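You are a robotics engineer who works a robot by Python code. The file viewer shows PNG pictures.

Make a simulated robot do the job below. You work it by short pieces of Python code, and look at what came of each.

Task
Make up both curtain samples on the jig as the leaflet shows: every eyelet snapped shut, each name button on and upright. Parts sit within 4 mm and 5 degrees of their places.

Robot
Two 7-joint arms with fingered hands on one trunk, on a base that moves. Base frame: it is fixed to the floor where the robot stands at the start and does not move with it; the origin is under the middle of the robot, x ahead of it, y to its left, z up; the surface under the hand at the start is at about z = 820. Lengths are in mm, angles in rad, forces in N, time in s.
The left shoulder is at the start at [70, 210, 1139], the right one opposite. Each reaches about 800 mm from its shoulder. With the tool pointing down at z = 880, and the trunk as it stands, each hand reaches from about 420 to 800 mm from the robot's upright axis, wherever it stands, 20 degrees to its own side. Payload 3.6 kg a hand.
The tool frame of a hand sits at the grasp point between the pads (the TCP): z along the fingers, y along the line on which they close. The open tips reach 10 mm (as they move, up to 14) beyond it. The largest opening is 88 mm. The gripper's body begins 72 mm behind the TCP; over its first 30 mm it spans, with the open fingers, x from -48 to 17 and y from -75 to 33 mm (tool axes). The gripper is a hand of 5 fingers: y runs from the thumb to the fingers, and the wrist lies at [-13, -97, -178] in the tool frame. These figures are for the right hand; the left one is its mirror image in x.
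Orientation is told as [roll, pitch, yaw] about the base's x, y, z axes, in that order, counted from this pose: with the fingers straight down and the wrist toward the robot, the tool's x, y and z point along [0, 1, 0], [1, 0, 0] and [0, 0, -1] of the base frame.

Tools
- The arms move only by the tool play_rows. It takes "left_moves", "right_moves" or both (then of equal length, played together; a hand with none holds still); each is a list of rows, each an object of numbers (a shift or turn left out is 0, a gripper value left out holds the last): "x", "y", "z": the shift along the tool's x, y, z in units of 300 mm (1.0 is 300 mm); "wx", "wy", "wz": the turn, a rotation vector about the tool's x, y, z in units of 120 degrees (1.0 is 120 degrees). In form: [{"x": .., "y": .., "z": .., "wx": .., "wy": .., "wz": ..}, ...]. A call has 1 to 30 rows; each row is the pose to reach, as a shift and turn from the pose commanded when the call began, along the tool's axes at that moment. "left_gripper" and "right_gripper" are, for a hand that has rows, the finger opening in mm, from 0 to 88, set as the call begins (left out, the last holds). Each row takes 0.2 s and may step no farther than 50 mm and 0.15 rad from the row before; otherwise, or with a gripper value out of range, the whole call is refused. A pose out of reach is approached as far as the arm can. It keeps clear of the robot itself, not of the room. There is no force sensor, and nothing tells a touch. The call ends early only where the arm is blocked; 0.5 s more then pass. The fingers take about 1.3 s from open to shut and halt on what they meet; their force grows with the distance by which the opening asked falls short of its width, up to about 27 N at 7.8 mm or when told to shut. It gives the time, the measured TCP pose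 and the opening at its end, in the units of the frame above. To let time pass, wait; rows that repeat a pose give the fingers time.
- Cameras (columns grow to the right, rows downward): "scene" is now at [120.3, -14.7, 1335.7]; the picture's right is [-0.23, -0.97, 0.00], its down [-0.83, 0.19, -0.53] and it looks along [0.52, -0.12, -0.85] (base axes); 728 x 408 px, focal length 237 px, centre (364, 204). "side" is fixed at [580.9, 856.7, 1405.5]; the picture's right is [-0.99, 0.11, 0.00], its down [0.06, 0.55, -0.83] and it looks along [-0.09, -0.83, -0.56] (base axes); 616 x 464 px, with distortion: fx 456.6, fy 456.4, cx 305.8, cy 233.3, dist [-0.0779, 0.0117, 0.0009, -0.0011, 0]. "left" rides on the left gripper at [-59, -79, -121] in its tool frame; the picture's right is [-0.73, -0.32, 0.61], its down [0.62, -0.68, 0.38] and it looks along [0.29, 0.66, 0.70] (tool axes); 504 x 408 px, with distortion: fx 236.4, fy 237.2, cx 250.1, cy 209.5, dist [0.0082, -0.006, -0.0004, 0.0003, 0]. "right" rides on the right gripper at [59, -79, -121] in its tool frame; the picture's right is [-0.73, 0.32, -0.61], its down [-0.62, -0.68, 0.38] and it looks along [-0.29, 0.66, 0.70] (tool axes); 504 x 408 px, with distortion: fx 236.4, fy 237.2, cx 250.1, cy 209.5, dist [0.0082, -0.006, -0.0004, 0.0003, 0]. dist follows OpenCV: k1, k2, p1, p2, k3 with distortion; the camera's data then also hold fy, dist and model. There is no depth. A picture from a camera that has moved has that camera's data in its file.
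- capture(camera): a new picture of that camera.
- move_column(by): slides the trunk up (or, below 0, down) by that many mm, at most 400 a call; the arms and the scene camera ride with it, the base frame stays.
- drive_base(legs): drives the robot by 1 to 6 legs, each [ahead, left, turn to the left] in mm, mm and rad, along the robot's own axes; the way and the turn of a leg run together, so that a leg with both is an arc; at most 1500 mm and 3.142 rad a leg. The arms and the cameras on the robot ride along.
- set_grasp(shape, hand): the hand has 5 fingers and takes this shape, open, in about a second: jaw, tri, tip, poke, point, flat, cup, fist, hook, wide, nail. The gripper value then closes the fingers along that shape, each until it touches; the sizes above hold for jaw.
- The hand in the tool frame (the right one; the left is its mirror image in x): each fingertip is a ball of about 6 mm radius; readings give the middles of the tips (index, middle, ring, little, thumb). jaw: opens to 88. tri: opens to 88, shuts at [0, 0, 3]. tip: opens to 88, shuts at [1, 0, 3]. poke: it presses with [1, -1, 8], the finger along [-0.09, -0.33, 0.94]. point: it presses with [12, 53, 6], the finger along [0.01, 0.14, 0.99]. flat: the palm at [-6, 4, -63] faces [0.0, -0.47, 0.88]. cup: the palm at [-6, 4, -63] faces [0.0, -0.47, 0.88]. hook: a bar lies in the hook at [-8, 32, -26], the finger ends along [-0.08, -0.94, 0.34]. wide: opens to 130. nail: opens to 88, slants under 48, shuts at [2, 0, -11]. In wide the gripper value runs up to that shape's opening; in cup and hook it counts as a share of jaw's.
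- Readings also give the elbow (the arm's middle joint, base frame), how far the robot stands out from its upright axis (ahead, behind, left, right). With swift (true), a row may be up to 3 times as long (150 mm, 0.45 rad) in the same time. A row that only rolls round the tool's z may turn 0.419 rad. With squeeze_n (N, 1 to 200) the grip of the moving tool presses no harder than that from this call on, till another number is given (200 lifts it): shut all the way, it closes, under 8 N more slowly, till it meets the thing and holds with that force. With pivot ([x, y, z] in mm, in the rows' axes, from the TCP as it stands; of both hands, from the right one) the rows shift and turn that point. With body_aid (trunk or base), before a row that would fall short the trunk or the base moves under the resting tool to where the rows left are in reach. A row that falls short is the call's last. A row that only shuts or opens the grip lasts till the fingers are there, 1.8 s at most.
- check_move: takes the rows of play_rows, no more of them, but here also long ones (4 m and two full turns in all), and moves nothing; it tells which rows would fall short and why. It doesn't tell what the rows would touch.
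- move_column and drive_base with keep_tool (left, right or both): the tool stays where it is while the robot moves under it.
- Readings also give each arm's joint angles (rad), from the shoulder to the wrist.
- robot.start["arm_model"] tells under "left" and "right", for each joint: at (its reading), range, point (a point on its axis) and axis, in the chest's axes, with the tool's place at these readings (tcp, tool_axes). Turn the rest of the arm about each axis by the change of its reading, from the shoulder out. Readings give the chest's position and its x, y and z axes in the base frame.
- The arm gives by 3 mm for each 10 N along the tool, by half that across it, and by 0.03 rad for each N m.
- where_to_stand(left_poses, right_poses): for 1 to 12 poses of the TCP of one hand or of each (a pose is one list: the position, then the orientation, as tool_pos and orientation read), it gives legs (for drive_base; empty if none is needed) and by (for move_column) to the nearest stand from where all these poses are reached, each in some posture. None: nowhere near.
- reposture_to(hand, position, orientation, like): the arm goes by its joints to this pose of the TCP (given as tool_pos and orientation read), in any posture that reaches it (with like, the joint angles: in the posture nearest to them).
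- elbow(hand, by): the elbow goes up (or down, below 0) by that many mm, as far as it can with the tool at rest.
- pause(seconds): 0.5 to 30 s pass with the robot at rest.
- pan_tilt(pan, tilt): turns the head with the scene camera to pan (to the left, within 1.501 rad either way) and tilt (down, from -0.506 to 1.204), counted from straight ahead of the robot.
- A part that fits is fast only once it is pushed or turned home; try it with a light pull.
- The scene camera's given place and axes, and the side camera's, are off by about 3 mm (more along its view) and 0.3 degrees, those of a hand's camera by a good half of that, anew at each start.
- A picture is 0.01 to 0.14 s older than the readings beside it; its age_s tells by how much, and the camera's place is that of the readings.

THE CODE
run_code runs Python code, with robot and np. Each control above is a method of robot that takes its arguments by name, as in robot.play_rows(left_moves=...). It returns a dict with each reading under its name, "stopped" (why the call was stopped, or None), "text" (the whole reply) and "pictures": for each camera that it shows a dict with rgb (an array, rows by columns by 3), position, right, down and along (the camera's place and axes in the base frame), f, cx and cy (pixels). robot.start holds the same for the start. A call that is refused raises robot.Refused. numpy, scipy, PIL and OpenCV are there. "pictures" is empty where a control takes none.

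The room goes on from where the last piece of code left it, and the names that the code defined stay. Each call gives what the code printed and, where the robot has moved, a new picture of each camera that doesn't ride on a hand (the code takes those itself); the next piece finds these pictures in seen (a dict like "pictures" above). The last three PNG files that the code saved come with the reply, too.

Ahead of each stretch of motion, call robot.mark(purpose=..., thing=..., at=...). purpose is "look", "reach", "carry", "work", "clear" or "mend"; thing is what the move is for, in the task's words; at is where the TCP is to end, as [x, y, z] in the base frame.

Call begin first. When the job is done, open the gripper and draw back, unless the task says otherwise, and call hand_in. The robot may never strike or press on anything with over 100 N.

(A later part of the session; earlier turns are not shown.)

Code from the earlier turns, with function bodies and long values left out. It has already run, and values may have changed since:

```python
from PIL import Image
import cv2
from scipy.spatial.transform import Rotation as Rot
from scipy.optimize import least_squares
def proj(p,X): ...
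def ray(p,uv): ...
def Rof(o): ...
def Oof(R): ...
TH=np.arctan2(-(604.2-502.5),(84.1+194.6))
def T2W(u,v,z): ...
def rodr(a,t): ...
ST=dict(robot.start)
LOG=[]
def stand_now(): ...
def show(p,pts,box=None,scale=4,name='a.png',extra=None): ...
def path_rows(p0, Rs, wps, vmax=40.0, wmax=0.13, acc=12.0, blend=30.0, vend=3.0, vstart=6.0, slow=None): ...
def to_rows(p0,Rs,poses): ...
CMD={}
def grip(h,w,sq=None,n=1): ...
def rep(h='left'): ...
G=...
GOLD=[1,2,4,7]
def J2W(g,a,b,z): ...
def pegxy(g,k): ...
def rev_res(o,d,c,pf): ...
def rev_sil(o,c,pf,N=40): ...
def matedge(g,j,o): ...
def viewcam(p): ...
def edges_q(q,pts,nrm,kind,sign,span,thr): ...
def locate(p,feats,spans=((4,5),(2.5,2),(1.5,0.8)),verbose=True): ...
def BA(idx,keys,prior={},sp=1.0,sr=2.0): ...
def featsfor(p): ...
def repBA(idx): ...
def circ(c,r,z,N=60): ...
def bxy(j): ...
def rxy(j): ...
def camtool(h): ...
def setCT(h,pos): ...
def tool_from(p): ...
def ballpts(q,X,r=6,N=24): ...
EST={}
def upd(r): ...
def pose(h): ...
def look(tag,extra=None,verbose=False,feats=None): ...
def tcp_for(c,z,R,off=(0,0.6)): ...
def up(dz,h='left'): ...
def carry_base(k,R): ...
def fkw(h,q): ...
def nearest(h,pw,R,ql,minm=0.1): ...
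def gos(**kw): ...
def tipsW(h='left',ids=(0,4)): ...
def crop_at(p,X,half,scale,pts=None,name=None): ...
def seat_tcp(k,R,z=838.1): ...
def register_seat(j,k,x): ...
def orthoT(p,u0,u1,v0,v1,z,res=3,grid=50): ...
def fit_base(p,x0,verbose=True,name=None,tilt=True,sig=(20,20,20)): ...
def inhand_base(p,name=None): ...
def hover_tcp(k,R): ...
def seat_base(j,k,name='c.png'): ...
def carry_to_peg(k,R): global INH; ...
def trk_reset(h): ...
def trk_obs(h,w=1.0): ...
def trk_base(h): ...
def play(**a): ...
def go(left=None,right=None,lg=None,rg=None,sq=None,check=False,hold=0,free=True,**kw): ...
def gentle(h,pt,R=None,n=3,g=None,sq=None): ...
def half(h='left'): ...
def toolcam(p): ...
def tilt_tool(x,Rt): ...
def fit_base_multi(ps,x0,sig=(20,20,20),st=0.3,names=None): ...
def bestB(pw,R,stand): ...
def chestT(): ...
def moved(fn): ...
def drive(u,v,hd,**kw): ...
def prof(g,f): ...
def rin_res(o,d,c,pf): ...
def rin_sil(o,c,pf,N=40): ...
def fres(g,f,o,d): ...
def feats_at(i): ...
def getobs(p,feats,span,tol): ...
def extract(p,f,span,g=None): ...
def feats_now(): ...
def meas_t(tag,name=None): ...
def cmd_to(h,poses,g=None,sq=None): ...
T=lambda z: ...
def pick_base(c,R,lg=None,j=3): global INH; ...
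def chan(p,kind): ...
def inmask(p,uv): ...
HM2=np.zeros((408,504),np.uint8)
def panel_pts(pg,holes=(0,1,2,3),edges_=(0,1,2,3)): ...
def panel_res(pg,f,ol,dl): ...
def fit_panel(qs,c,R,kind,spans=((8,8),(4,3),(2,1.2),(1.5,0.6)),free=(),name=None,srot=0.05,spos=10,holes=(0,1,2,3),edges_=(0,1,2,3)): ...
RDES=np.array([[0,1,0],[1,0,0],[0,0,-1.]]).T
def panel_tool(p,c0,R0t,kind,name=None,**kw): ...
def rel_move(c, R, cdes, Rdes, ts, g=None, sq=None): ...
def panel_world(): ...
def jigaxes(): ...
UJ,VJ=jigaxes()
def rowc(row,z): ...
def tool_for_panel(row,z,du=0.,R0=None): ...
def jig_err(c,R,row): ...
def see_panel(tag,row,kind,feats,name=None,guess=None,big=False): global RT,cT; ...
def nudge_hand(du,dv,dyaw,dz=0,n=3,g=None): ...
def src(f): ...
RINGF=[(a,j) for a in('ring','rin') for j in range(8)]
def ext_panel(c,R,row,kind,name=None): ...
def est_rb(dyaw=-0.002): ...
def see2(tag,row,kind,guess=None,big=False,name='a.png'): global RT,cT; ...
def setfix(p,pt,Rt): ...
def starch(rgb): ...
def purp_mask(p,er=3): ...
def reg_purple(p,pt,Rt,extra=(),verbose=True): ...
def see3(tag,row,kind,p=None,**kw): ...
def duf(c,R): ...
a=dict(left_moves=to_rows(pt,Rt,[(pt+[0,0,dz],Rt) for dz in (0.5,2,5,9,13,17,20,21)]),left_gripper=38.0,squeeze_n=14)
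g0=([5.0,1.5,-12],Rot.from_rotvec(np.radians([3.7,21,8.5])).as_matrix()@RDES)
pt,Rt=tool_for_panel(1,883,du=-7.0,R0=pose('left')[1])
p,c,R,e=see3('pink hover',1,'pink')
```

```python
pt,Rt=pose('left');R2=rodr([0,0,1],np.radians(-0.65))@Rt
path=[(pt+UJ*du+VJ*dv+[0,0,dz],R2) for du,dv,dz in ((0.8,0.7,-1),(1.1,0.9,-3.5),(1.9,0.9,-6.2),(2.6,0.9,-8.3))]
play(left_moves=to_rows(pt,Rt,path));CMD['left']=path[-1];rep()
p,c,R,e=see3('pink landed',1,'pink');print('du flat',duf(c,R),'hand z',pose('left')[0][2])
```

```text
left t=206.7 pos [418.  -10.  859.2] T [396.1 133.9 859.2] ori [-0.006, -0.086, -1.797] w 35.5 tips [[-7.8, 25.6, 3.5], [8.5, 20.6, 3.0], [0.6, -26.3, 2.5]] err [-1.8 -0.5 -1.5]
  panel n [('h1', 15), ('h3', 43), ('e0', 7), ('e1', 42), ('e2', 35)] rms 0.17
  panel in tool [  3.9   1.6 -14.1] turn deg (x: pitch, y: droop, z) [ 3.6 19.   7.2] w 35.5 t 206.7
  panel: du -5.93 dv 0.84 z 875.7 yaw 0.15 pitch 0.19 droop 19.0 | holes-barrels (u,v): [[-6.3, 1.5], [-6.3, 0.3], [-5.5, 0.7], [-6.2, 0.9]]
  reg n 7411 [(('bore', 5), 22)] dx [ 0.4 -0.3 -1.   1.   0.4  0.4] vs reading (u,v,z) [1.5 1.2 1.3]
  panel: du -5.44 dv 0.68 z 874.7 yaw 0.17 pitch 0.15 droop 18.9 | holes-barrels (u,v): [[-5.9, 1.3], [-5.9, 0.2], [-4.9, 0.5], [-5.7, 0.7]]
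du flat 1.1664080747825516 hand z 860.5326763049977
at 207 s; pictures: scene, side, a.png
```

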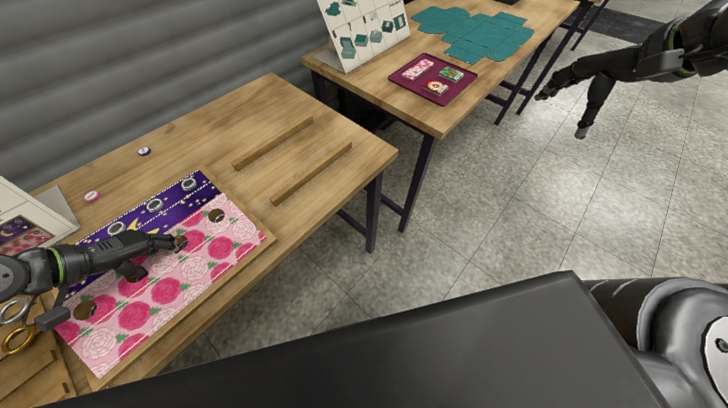

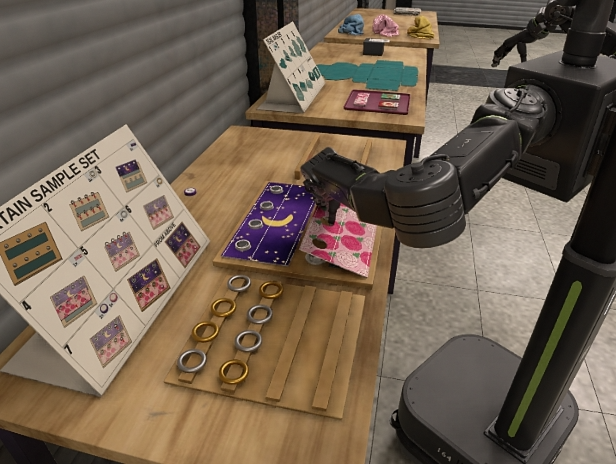

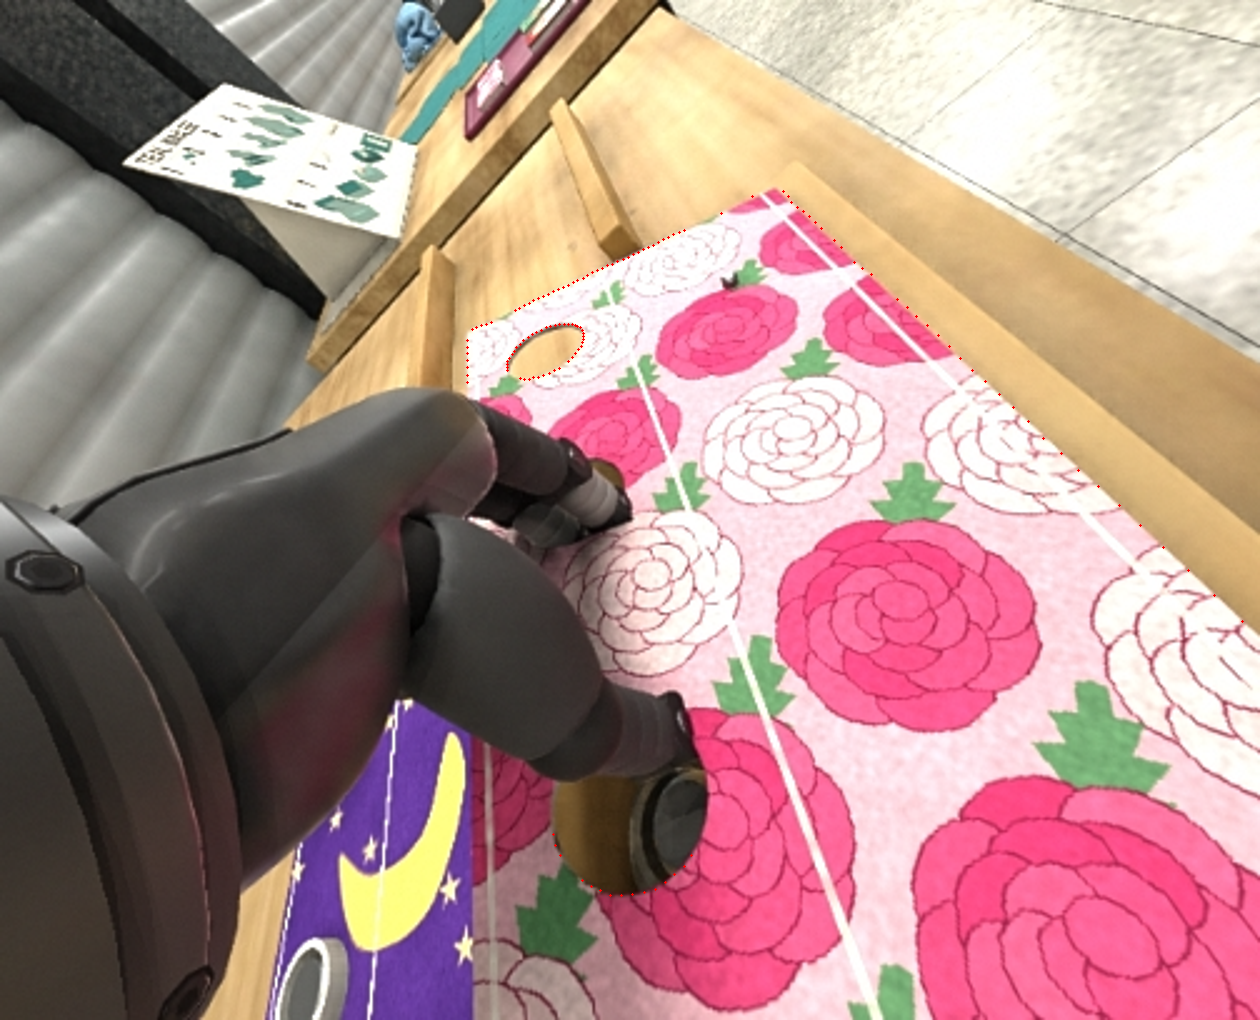

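```python
nudge_hand(3.0,-0.3,0,dz=0.2,n=3,g=49);rep()
Rg=Rot.from_rotvec(np.radians([3.6,13,7.2])).as_matrix()@RDES
p,c,R,e=see3('pink eased',1,'pink',guess=([3.9,1.6,-5],Rg),big=True);print('du flat',duf(c,R),'hand z',pose('left')[0][2])
```

```text
left t=207.9 pos [420.6 -12.  859.8] T [399.2 132.9 859.8] ori [-0.006, -0.086, -1.795] w 51.1 tips [[-8.2, 31.3, 3.9], [7.9, 29.8, 3.5], [-0.3, -33.2, 3.2]] err [-1.9 -1.4 -0.9]
  panel n [('h1', 16), ('h3', 46), ('e1', 39), ('e2', 31)] rms 0.16
  panel in tool [ 4.3  0.7 -3.5] turn deg (x: pitch, y: droop, z) [ 4.1 12.8  7.4] w 51.1 t 207.9
  panel: du -2.46 dv -0.15 z 865.6 yaw -0.15 pitch 0.04 droop 12.7 | holes-barrels (u,v): [[-2.2, 0.5], [-2.7, -0.7], [-2.2, -0.3], [-3.4, -0.1]]
  reg n 9023 [(('bore', 5), 23)] dx [ 0.5 -0.2 -1.7 -0.2  1.7 -0.5] vs reading (u,v,z) [1.5 1.4 0.6]
  panel: du -1.94 dv -0.19 z 863.9 yaw -0.18 pitch 0.09 droop 12.7 | holes-barrels (u,v): [[-1.6, 0.4], [-2.1, -0.7], [-1.7, -0.3], [-3.0, -0.1]]
du flat 1.1725702775042257 hand z 860.366240758834
at 208 s; pictures: scene, side, a.png
```

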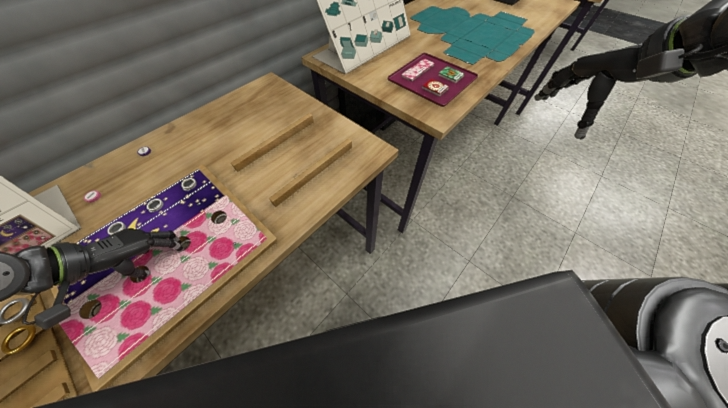

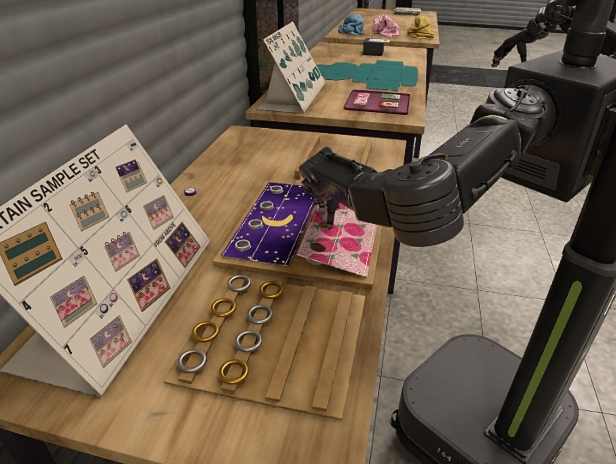

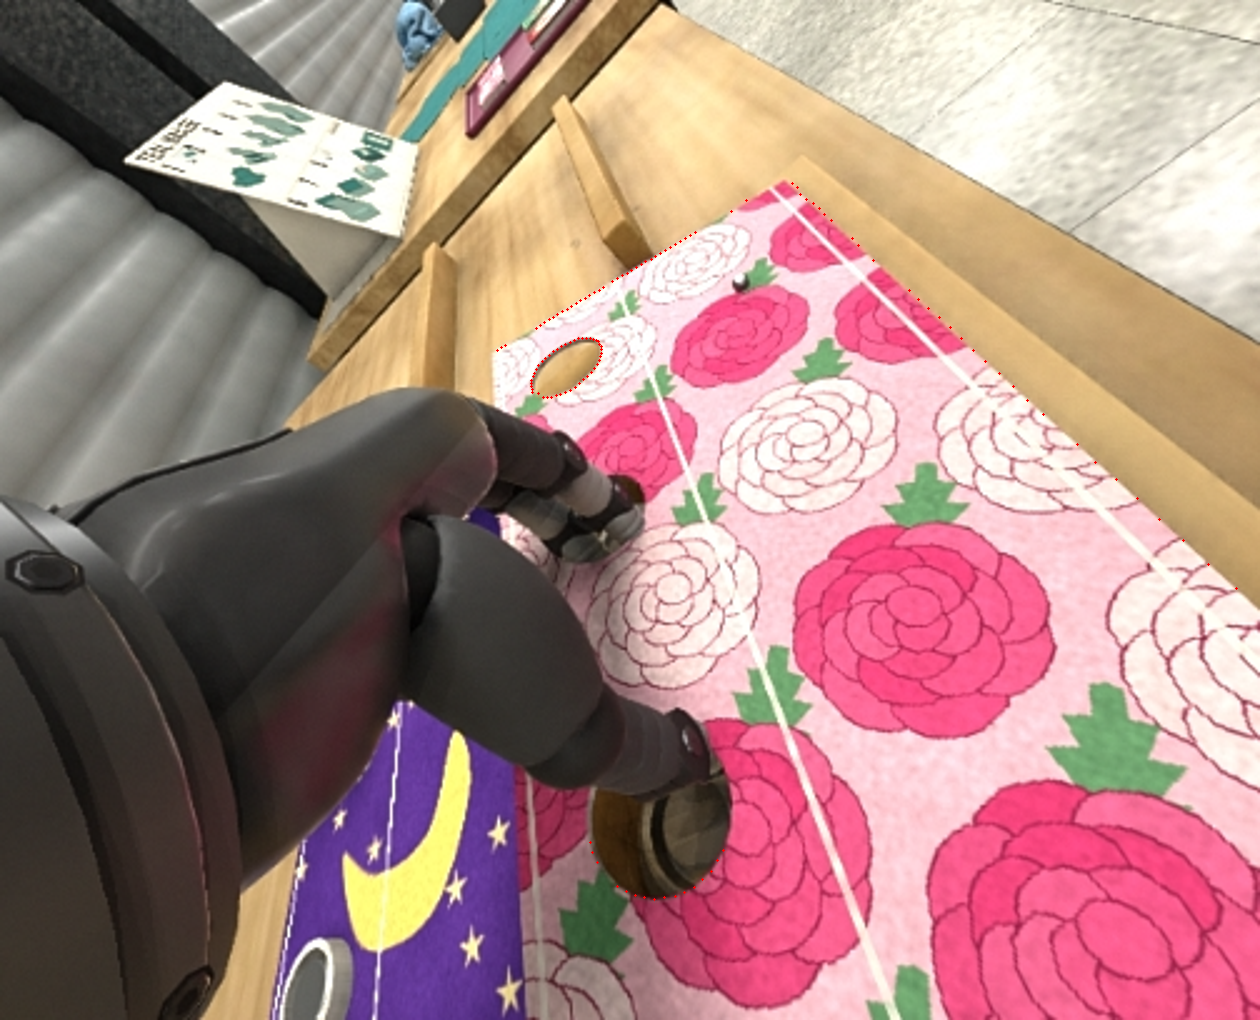

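```python
nudge_hand(1.6,0,0,dz=0.5,n=2,g=69);rep()
pt,Rt=pose('left');Rg=Rt.T@np.c_[-VJ,UJ,[0,0,1]];cg=Rt.T@(rowc(1,841)-pt)
p,c,R,e=see3('pink down',1,'pink',guess=(cg,Rg),big=True)
o=ext_panel(c,R,1,'pink','b.png')
```

```text
left t=208.6 pos [423.2 -13.  859.5] T [402.  132.9 859.5] ori [-0.006, -0.086, -1.795] w 70.1 tips [[-7.3, 39.2, 3.2], [7.2, 40.1, 3.7], [0.1, -41.4, 2.7]] err [-0.8 -1.2 -1.4]
  panel n [('h2', 12), ('e1', 42), ('e2', 10)] rms 0.20
  panel in tool [ 5.5  4.2 16.3] turn deg (x: pitch, y: droop, z) [7.3 1.3 5.1] w 70.1 t 208.6
  panel: du 2.08 dv -5.23 z 845.9 yaw 1.72 pitch -2.45 droop 1.0 | holes-barrels (u,v): [[-1.8, -4.8], [0.5, -5.8], [3.7, -5.3], [5.3, -5.0]]
  reg n 10353 [(('bore', 5), 23)] dx [-1.   0.6 -0.8  0.6 -0.  -0.2] vs reading (u,v,z) [-0.2  1.6  1.5]
  panel: du 0.88 dv -4.98 z 845.1 yaw 1.70 pitch -2.48 droop 1.0 | holes-barrels (u,v): [[-3.0, -4.5], [-0.7, -5.6], [2.5, -5.1], [4.0, -4.7]]
scene chk feats 7 dx [-1.3  0.3  0.1  0.2  0.7 -1. ] rms px 0.28
  panel n [('h0', 34), ('h1', 37), ('h2', 28), ('h3', 8), ('e0', 50), ('e1', 7), ('e2', 34), ('e3', 30)] rms 0.24
  panel: du -0.08 dv -6.23 z 839.5 yaw 0.60 pitch -3.82 droop -1.0 | holes-barrels (u,v): [[-1.5, -5.9], [-0.8, -6.9], [0.7, -6.3], [0.6, -5.9]]
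  panel n [('h0', 34), ('h1', 28), ('h2', 29), ('h3', 44), ('e0', 54), ('e1', 59), ('e2', 50), ('e3', 60)] rms 0.22
  panel: du -1.41 dv -0.11 z 842.5 yaw -0.02 pitch -0.16 droop 0.2 | holes-barrels (u,v): [[-1.4, 0.5], [-1.7, -0.6], [-1.1, -0.2], [-2.1, -0.0]]
  panel n [('h0', 34), ('h1', 26), ('h2', 28), ('h3', 45), ('e0', 54), ('e1', 57), ('e2', 50), ('e3', 60), ('h0', 38), ('h1', 42), ('h2', 29), ('e0', 48), ('e2', 35), ('e3', 7)] rms 0.22
  panel: du -0.69 dv 0.11 z 841.7 yaw -0.03 pitch -0.23 droop 0.3 | holes-barrels (u,v): [[-0.7, 0.7], [-1.0, -0.4], [-0.4, -0.0], [-1.4, 0.2]]
at 209 s; pictures: scene, side, a.png, b.png
```

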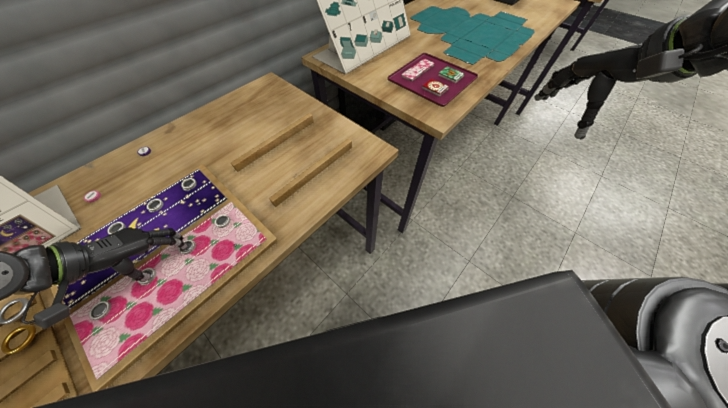

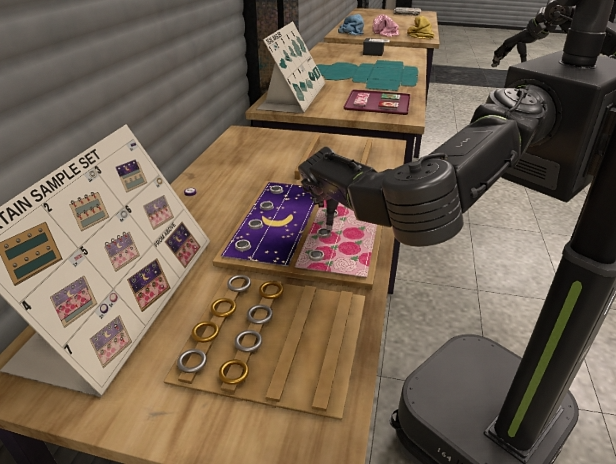

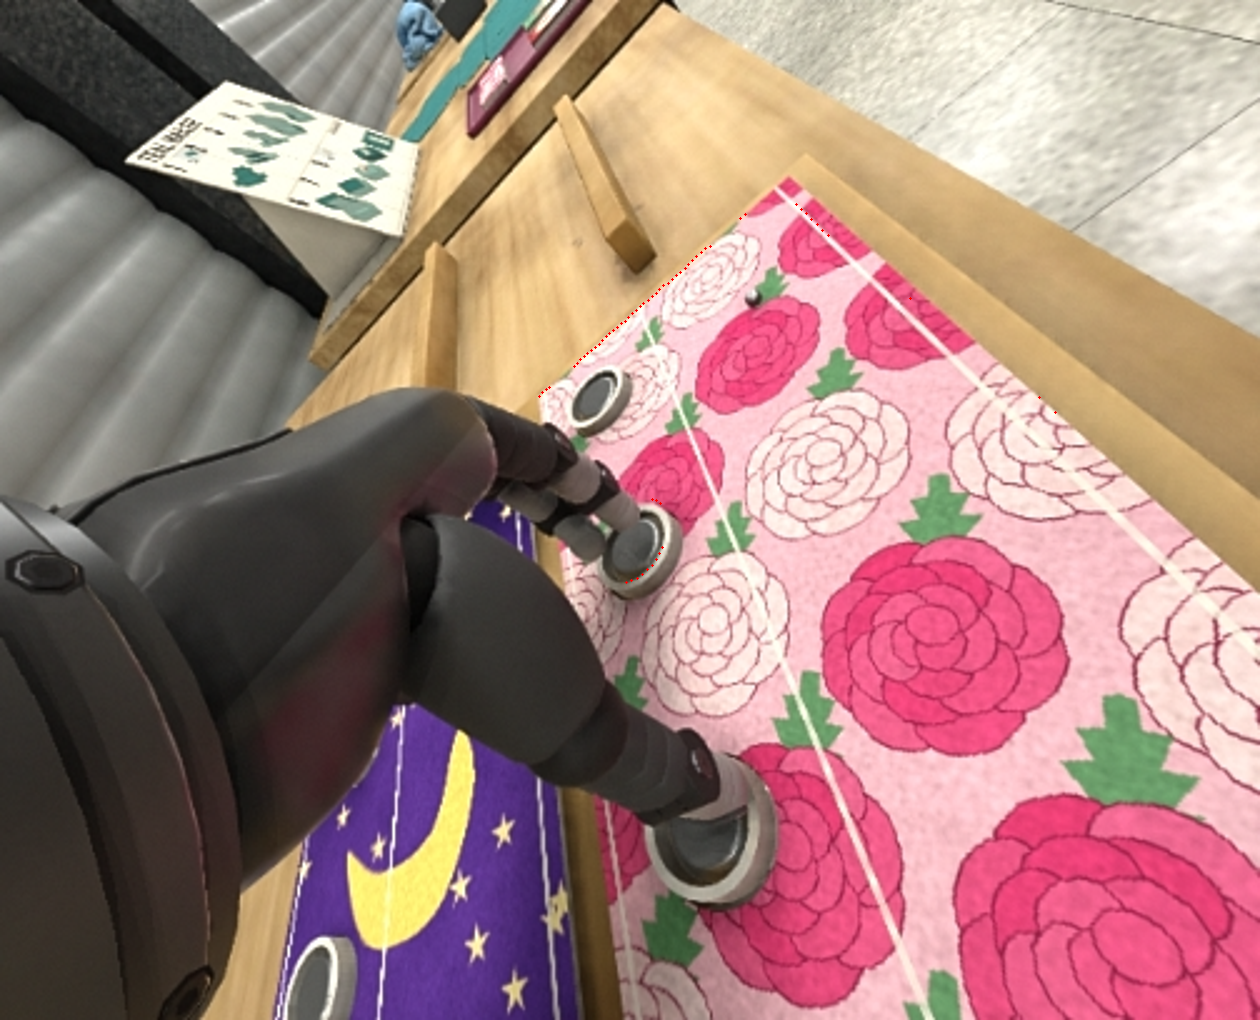

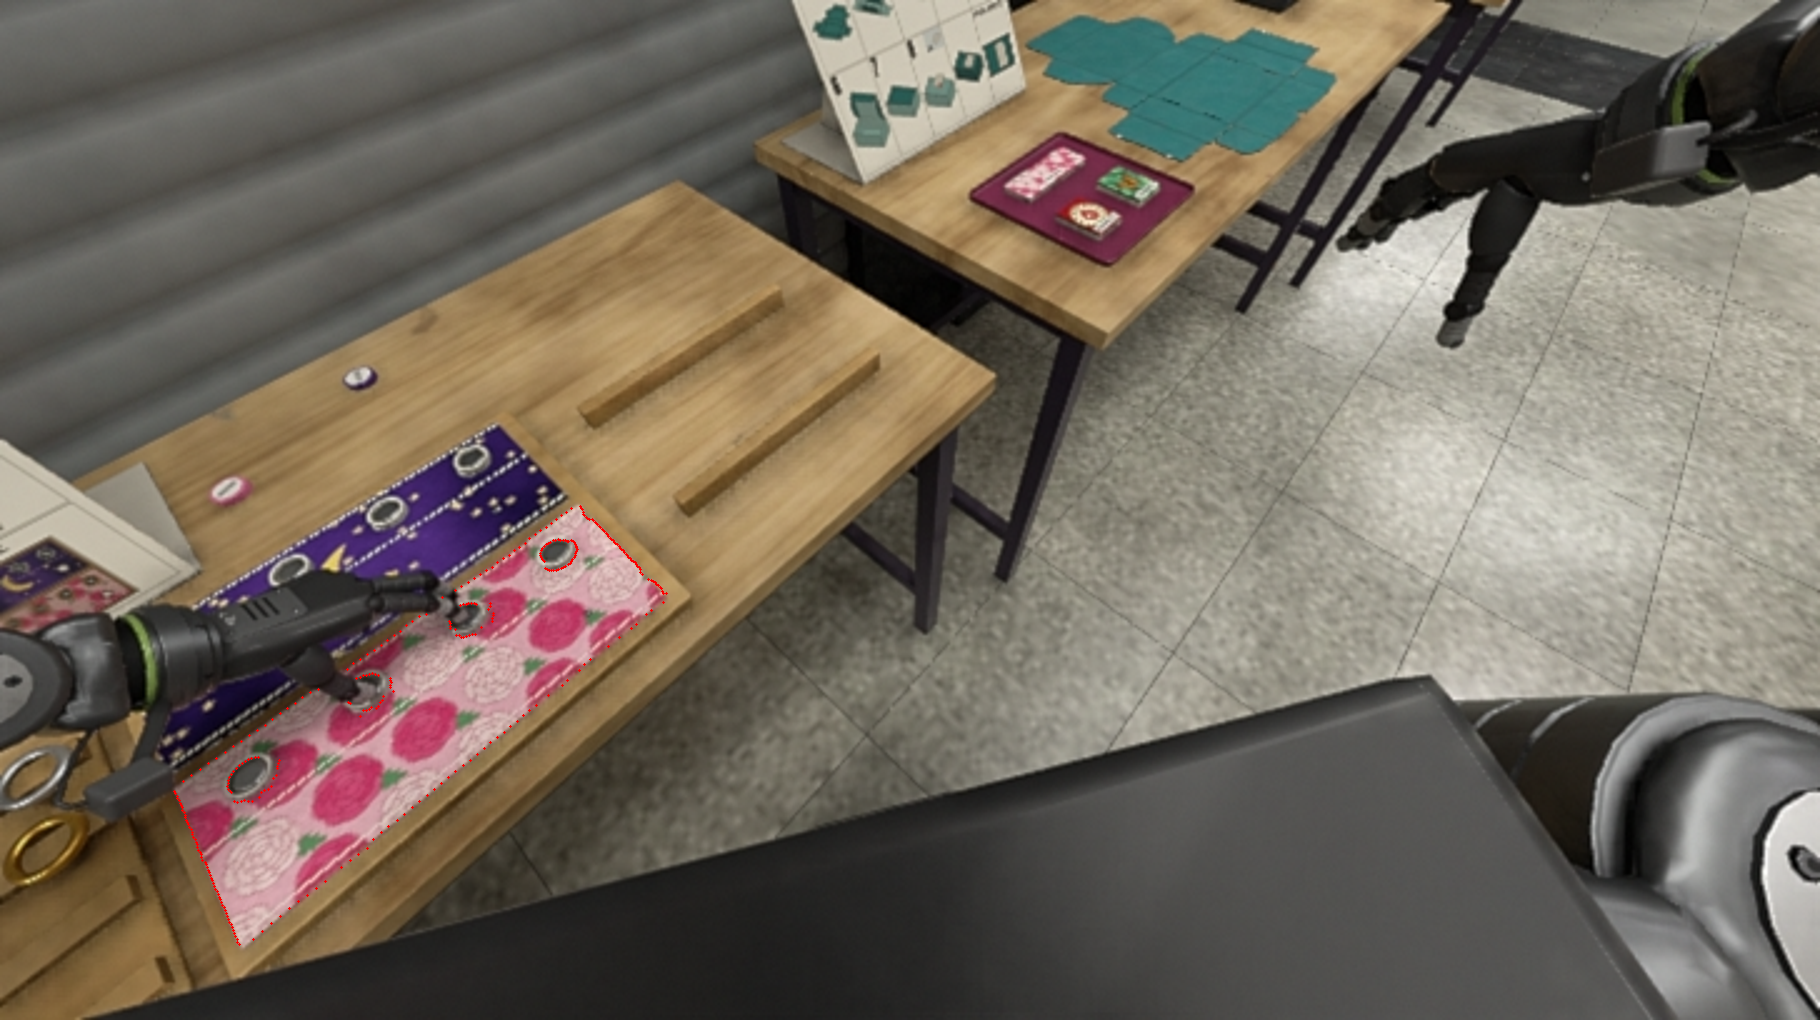

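```python
import types
fs=[k for k,v in globals().items() if isinstance(v,types.FunctionType) and v.__module__==rep.__module__]
print(fs)
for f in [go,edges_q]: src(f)
# best earlier close views of rings
best=[]
for i,l in enumerate(LOG):
    if l['cam']=='left' and 'fix' in l:
        q=viewcam(l)
        for j in range(8):
            X=np.r_[rxy(j),838];m=proj(q,X)[0];d=X-q['position']
            if d@np.array(q['along'])>0.5*np.linalg.norm(d) and 40<m[0]<464 and 40<m[1]<368 and not HM2[int(m[1]),int(m[0])]: best.append((np.linalg.norm(d),i,j))
best.sort();print(best[:10])
ims=[cv2.resize(crop_at(LOG[i],np.r_[rxy(j),838],50,5),(500,500)) for d,i,j in best[:6]]
Image.fromarray(np.vstack([np.hstack(ims[:3]),np.hstack(ims[3:])])).save('a.png')
```

```text
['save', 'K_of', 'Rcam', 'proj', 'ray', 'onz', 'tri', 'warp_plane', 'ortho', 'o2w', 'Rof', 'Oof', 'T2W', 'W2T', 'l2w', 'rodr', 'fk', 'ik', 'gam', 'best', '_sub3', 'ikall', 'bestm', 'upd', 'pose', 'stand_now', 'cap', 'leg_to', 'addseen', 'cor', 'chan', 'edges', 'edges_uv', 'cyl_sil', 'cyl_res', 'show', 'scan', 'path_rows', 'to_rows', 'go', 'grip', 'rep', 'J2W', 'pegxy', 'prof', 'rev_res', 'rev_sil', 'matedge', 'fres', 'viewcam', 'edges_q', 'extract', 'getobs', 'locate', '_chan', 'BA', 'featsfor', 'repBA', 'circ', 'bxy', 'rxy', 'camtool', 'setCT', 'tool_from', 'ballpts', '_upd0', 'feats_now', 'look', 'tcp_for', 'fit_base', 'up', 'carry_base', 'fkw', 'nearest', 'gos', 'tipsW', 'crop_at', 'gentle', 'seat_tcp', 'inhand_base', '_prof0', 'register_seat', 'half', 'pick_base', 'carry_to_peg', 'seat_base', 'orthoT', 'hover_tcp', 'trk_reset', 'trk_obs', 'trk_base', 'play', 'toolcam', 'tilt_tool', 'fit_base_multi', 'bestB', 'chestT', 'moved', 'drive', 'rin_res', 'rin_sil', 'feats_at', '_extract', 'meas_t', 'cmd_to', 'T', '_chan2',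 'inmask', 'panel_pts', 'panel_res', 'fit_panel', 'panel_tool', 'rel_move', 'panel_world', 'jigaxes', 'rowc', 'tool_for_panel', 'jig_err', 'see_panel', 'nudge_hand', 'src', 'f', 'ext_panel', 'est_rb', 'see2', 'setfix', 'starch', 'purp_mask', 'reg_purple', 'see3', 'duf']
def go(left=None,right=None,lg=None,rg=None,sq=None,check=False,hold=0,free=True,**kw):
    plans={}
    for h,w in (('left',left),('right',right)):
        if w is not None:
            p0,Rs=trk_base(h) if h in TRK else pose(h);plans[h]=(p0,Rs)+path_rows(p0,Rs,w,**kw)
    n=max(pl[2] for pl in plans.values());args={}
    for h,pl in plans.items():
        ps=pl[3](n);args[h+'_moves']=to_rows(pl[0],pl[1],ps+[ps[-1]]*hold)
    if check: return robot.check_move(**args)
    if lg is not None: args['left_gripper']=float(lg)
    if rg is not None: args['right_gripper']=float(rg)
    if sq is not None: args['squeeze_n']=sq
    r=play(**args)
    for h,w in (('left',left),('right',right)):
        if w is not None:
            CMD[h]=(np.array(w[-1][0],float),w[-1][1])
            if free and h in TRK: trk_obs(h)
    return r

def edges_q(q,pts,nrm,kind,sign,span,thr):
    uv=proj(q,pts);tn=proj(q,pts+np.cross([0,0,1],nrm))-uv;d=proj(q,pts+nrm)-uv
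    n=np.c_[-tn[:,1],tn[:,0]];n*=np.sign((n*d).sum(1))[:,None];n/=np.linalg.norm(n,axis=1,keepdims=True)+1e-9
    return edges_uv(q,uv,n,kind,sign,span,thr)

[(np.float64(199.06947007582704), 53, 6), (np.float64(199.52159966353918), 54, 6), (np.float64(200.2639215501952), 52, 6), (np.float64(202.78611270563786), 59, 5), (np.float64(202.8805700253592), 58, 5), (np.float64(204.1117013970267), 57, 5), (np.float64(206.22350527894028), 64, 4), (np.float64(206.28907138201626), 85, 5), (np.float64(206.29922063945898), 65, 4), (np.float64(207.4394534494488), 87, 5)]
at 209 s; pictures: a.png
```

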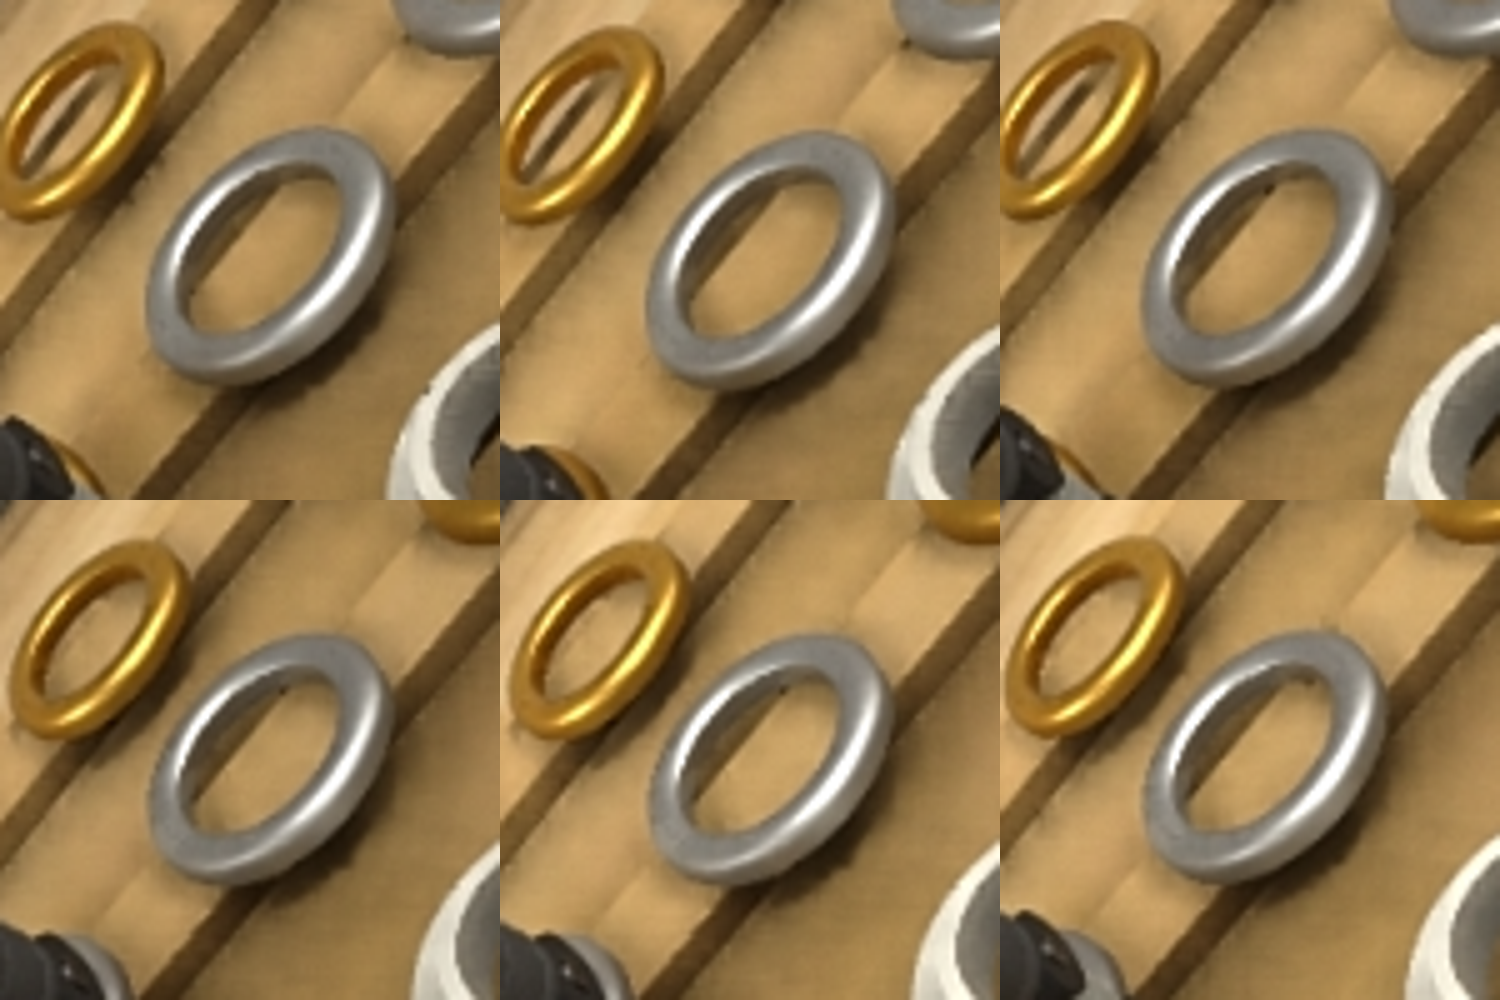

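```python
def stT(u,v,hd,z=1133): 
    w=T2W(u,v,0);s=stand_now();off=np.array(s[:2])-np.array(ST['robot x, y, heading'][:2]);off=rodr([0,0,1],TH+hd-s[2])[:2,:2]@off
    return (w[0]+off[0],w[1]+off[1],TH+hd,z)
print(stand_now(),ST['robot x, y, heading'])
for stn in [(-88.6,55,-0.605),(-30,80,0),(-30,120,0),(-30,160,0),(0,120,0.15)]:
    s=stT(*stn);print(stn)
    for yw in (0,-0.25,-0.5):
        print('  pick yaw',yw,[bestB(np.r_[rxy(j),841],Rof([0,0,TH+yw]),s) for j in range(8)])
    for yw in (-0.5,-0.75):
        print('  place yaw',yw,[bestB(np.r_[pegxy(G,k),850],Rof([0,0,TH+yw]),s) for k in range(8)])
```

```text
(-67.4, 85.0, -0.955, 1131.4) [-64.3, 82.0, -0.955]
(-88.6, 55, -0.605)
  pick yaw 0 [0.66, 0.64, 0.67, 0.74, 0.5, 0.47, 0.49, 0.57]
  pick yaw -0.25 [0.66, 0.65, 0.7, 0.71, 0.49, 0.48, 0.52, 0.63]
  pick yaw -0.5 [0.68, 0.67, 0.71, 0.38, 0.51, 0.52, 0.57, 0.58]
  place yaw -0.5 [0.82, 0.43, 0.64, 0.6, 0.21, 0.11, 0.11, 0.21]
  place yaw -0.75 [0.87, 0.81, 0.74, 0.7, 0.29, 0.18, 0.03, 0.24]
(-30, 80, 0)
  pick yaw 0 [0.6, 0.69, 0.77, 0.79, 0.51, 0.62, 0.72, 0.79]
  pick yaw -0.25 [0.73, 0.75, 0.78, 0.74, 0.57, 0.69, 0.82, 0.78]
  pick yaw -0.5 [0.77, 0.78, 0.72, 0.57, 0.65, 0.77, 0.75, 0.66]
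  place yaw -0.5 [0.74, 0.7, 0.67, 0.56, 0.28, 0.29, 0.39, 0.46]
  place yaw -0.75 [0.77, 0.73, 0.72, 0.58, 0.35, 0.34, 0.42, 0.55]
(-30, 120, 0)
  pick yaw 0 [0.58, 0.64, 0.74, 0.77, 0.47, 0.55, 0.66, 0.8]
  pick yaw -0.25 [0.69, 0.74, 0.8, 0.76, 0.52, 0.61, 0.74, 0.8]
  pick yaw -0.5 [0.78, 0.76, 0.74, 0.67, 0.59, 0.7, 0.76, 0.7]
  place yaw -0.5 [0.72, 0.69, 0.66, 0.44, 0.27, 0.33, 0.44, 0.45]
  place yaw -0.75 [0.74, 0.73, 0.7, 0.46, 0.33, 0.37, 0.49, 0.54]
(-30, 160, 0)
  pick yaw 0 [0.54, 0.6, 0.68, 0.76, 0.45, 0.5, 0.58, 0.71]
  pick yaw -0.25 [0.65, 0.72, 0.75, 0.79, 0.49, 0.55, 0.65, 0.76]
  pick yaw -0.5 [0.75, 0.77, 0.78, 0.73, 0.55, 0.63, 0.74, 0.77]
  place yaw -0.5 [0.7, 0.67, 0.56, 0.29, 0.29, 0.38, 0.46, 0.37]
  place yaw -0.75 [0.73, 0.72, 0.6, 0.31, 0.34, 0.41, 0.55, 0.46]
(0, 120, 0.15)
  pick yaw 0 [0.56, 0.64, 0.7, 0.78, 0.48, 0.55, 0.65, 0.74]
  pick yaw -0.25 [0.7, 0.75, 0.76, 0.77, 0.52, 0.61, 0.73, 0.76]
  pick yaw -0.5 [0.74, 0.77, 0.76, 0.7, 0.59, 0.69, 0.76, 0.72]
  place yaw -0.5 [0.69, 0.66, 0.53, 0.26, 0.28, 0.34, 0.46, 0.33]
  place yaw -0.75 [0.74, 0.74, 0.55, 0.28, 0.34, 0.38, 0.51, 0.43]
at 209 s; pictures: none, as the robot has not moved
```

```python
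FEAT=set([('bore',j) for j in range(8)]+RINGF)
EST.clear();est_rb();p0,R0_=pose('left')
robot.mark(purpose='clear',thing='pink curtain panel',at=(p0+[0,0,45]).tolist())
trk_obs('left')
gos(left=[(p0+[0,0,45],Rof([0,0,Oof(R0_)[2]]))],vmax=25,acc=8,vstart=5,vend=8)
RP=Rof([0,0,TH-0.2]);TOFF_R=np.array([0.,0.3])
tgt=tcp_for(rxy(0),841.5,RP,TOFF_R)
robot.mark(purpose='reach',thing='silver eyelet ring',at=tgt.tolist())
drive(-30,80,0);rep()
gos(left=[(tgt+[0,0,50],RP),(tgt+[0,0,16],RP)],vmax=45,acc=9,vend=3,vstart=6,blend=25,lg=60)
p=look('ring0 near');rep();show(p,np.vstack([o_[1] for o_ in p['ob']]),None,2.5,'a.png');
```

```text
stand [-33.1  81.9   0. ] 0.005215425020127673 1132.0
left t=212.2 pos [456.3 289.5 905.6] T [329.4 428.4 905.6] ori [0.004, 0.002, -1.186] w 70.3 tips [[-7.3, 39.2, 3.2], [7.2, 40.1, 3.7], [-0.2, -41.3, 2.6]] err [ 0.6 -2.  -1.8]
[137 ring0 near] nf=9 tool [631.6 172.  858. ] rpy [   2.   -3. -550.] vs reading [0.1 0.1 2.7] vs aim [1.2 0.7 0.5] w 60.9
left t=215.8 pos [631.6 172.  858. ] T [534.4 378.1 858. ] ori [0.002, 0.0, -0.549] w 60.9 tips [[-7.0, 34.6, 3.5], [7.4, 36.5, 2.7], [-0.5, -35.6, 3.4]] err [1.2 0.7 0.5]
at 216 s; pictures: scene, side, a.png
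```

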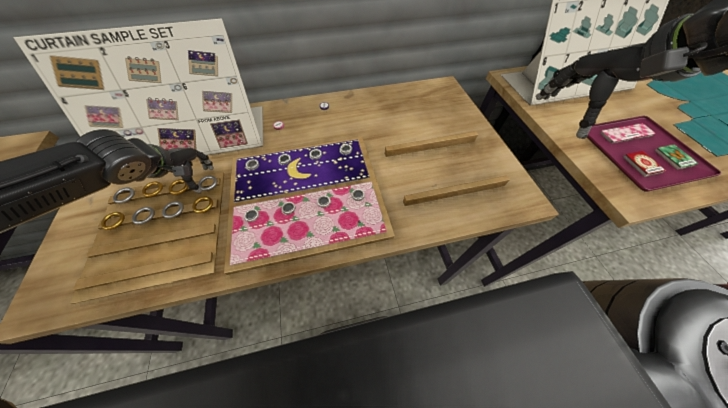

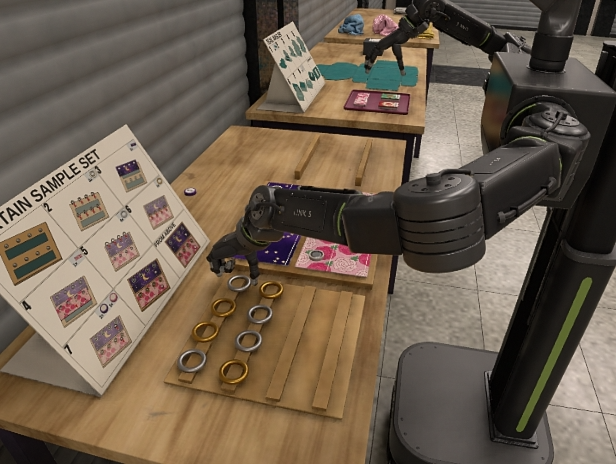

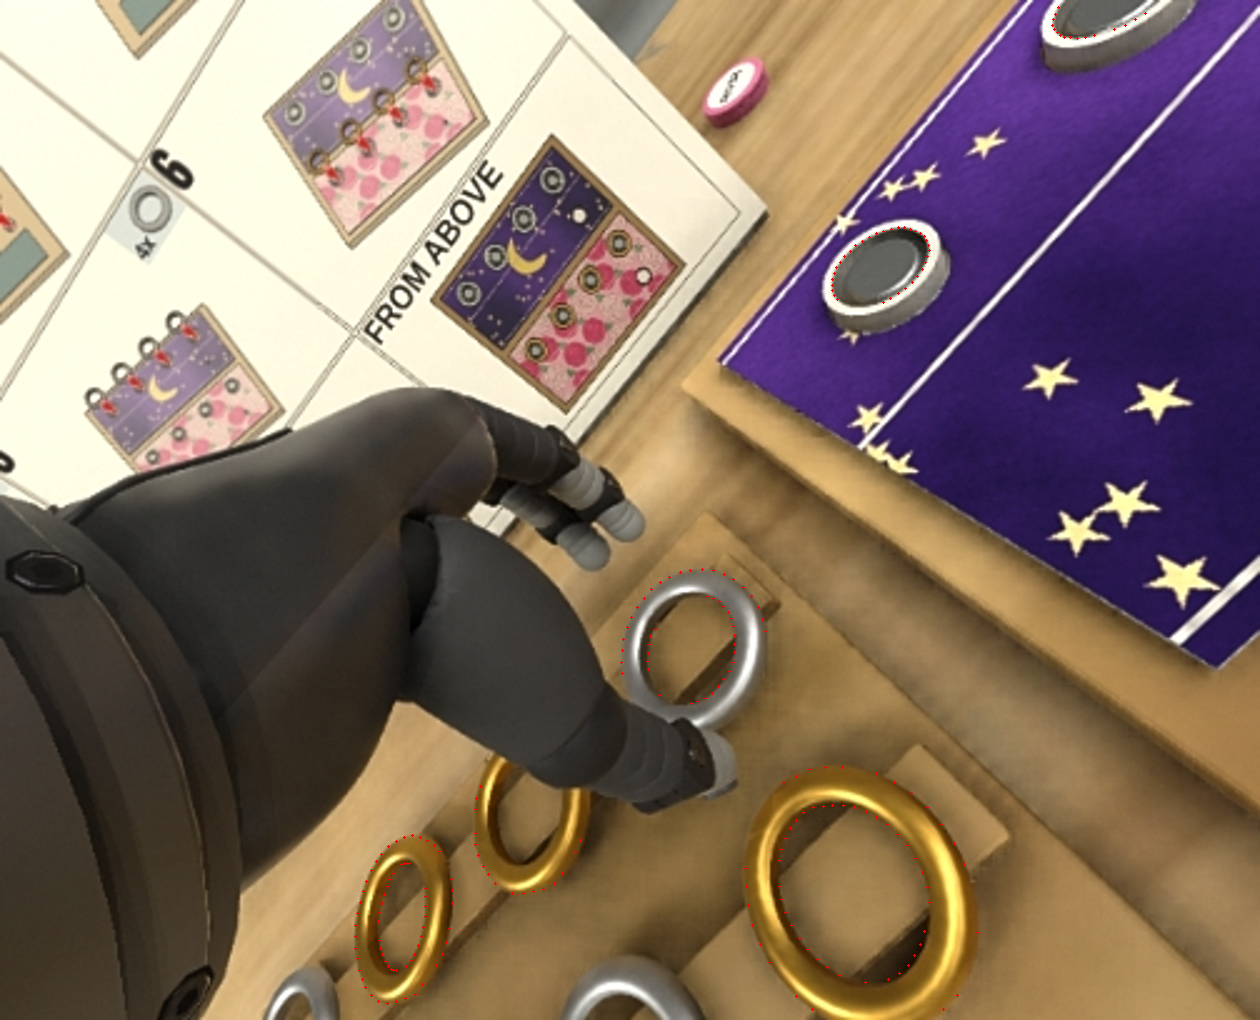

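```python
RG={'R':19.13,'ra':3.73,'rb':3.73}
_chan3=chan
def chan(p,kind):
    if kind=='sat':
        a=p['rgb'].astype(float);return a.max(2)-a.min(2)
    return _chan3(p,kind)
def ring_pf(rg):
    a=np.linspace(-1.4,1.4,15);return np.c_[rg['R']+rg['ra']*np.cos(a),rg['rb']*np.sin(a)],np.c_[rg['R']-rg['ra']*np.cos(a),rg['rb']*np.sin(a)]
def ring_obs(q,c,R,gold,span,tol,rg=RG,N=80,inner=True,kind=None):
    o=q['position'];ol=R.T@(o-c);ob=[];kind=kind or('gold' if gold else 'sat')
    for pf,sil,res,sg in list(zip(ring_pf(rg),(rev_sil,rin_sil),(rev_res,rin_res),(1,-1)))[:2 if inner else 1]:
        pts,n=sil(ol,np.zeros(2),pf,N);uv=edges_q(q,pts@R.T+c,n@R.T,kind,sg,span,4);uv=uv[~inmask(q,uv)] if q.get('mask',True) else uv
        if len(uv)==0: continue
        d=ray(q,uv);k=np.abs(res(ol,d@R,np.zeros(2),pf))<tol;ob.append((0 if sg>0 else 1,uv[k],d[k]))
    return ob
def ring_res(o,c,R,ob,rg=RG):
    pf=ring_pf(rg);return np.concatenate([(rev_res,rin_res)[i](R.T@(o-c),d@R,np.zeros(2),pf[i]) for i,uv,d in ob])
def fit_ring(p,x0,gold,sig=(3,3,3),st=0.1,name=None,spans=((4,3),(2.5,1.2),(1.5,0.5)),inner=True,kind=None,q=None):
    q=q or viewcam(p);o=q['position'];x0=np.r_[np.array(x0,float),0,0][:5];x=x0.copy()
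    loc=lambda x:(x[:3],Rot.from_rotvec([x[3],x[4],0]).as_matrix())
    for span,tol in spans:
        ob=ring_obs(q,*loc(x),gold,span,tol,inner=inner,kind=kind)
        def F(x):
            r=ring_res(o,*loc(x),ob)/0.2;r=np.sign(r)*np.sqrt(np.log1p(r*r) if span<4 else 2*(np.sqrt(1+r*r)-1))*0.4
            return np.r_[r,(x[3:]-x0[3:])/st,(x[:3]-x0[:3])/sig]
        s=least_squares(F,x);x=s.x
    print('  ring at',x[:3],'tilt deg',np.degrees(x[3:]),'n',[len(o_[1]) for o_ in ob],'rms %.2f'%(np.std(s.fun[:-5])*0.5))
    if name: crop_at(p,x[:3],70 if p['cam']=='left' else 25,6 if p['cam']=='left' else 14,np.vstack([o_[1] for o_ in ob]),name)
    return x
# profile fit over several located pictures
use=[137,53,59,64,85];obs=[]
for i in use:
    q=viewcam(LOG[i])
    for j in range(8):
        X=np.r_[rxy(j),837.6];m=proj(q,X)[0];d=X-q['position']
        if d@np.array(q['along'])>0.5*np.linalg.norm(d) and 0<m[0]<504 and 0<m[1]<408 and np.linalg.norm(d)<290:
            ob=ring_obs(q,X,np.eye(3),j in GOLD,1.5,0.7)
            if sum(len(o_[1]) for o_ in ob)>50: obs.append((q['position'],j,ob))
js=sorted(set(j for _,j,_ in obs));print([(j,sum(len(o_[1]) for o_ in ob)) for _,j,ob in obs])
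def F(x):
    rg=dict(zip(('R','ra','rb'),x[:3]));return np.concatenate([ring_res(o,np.r_[rxy(j)+x[4+2*js.index(j):6+2*js.index(j)],x[3]],np.eye(3),ob,rg) for o,j,ob in obs])/0.2
s=least_squares(F,np.r_[19.1,3.7,3.7,837.6,np.zeros(2*len(js))],loss='soft_l1');print(np.round(s.x,2),np.std(s.fun)*0.2)
x=fit_ring(p,[*rxy(4),837.6],True,name='a.png');x=fit_ring(p,[*rxy(0),837.6],False,name='b.png')
```

```text
[(0, 103), (1, 55), (2, 118), (4, 142), (6, 65), (4, 68), (5, 72), (4, 68), (1, 72), (4, 59), (5, 76)]
[ 19.1   3.9   3.6 837.7  -0.   -0.2   0.1  -0.2  -0.1  -0.1  -0.1   0.1  -0.2   0.   -0.9   0. ] 0.30533612144329325
  ring at [569.7 197.6 838.3] tilt deg [-0.7 -0.7] n [66, 71] rms 0.16
  ring at [629.8 171.  839. ] tilt deg [-0.4  0.9] n [44, 53] rms 0.13
at 216 s; pictures: a.png, b.png
```

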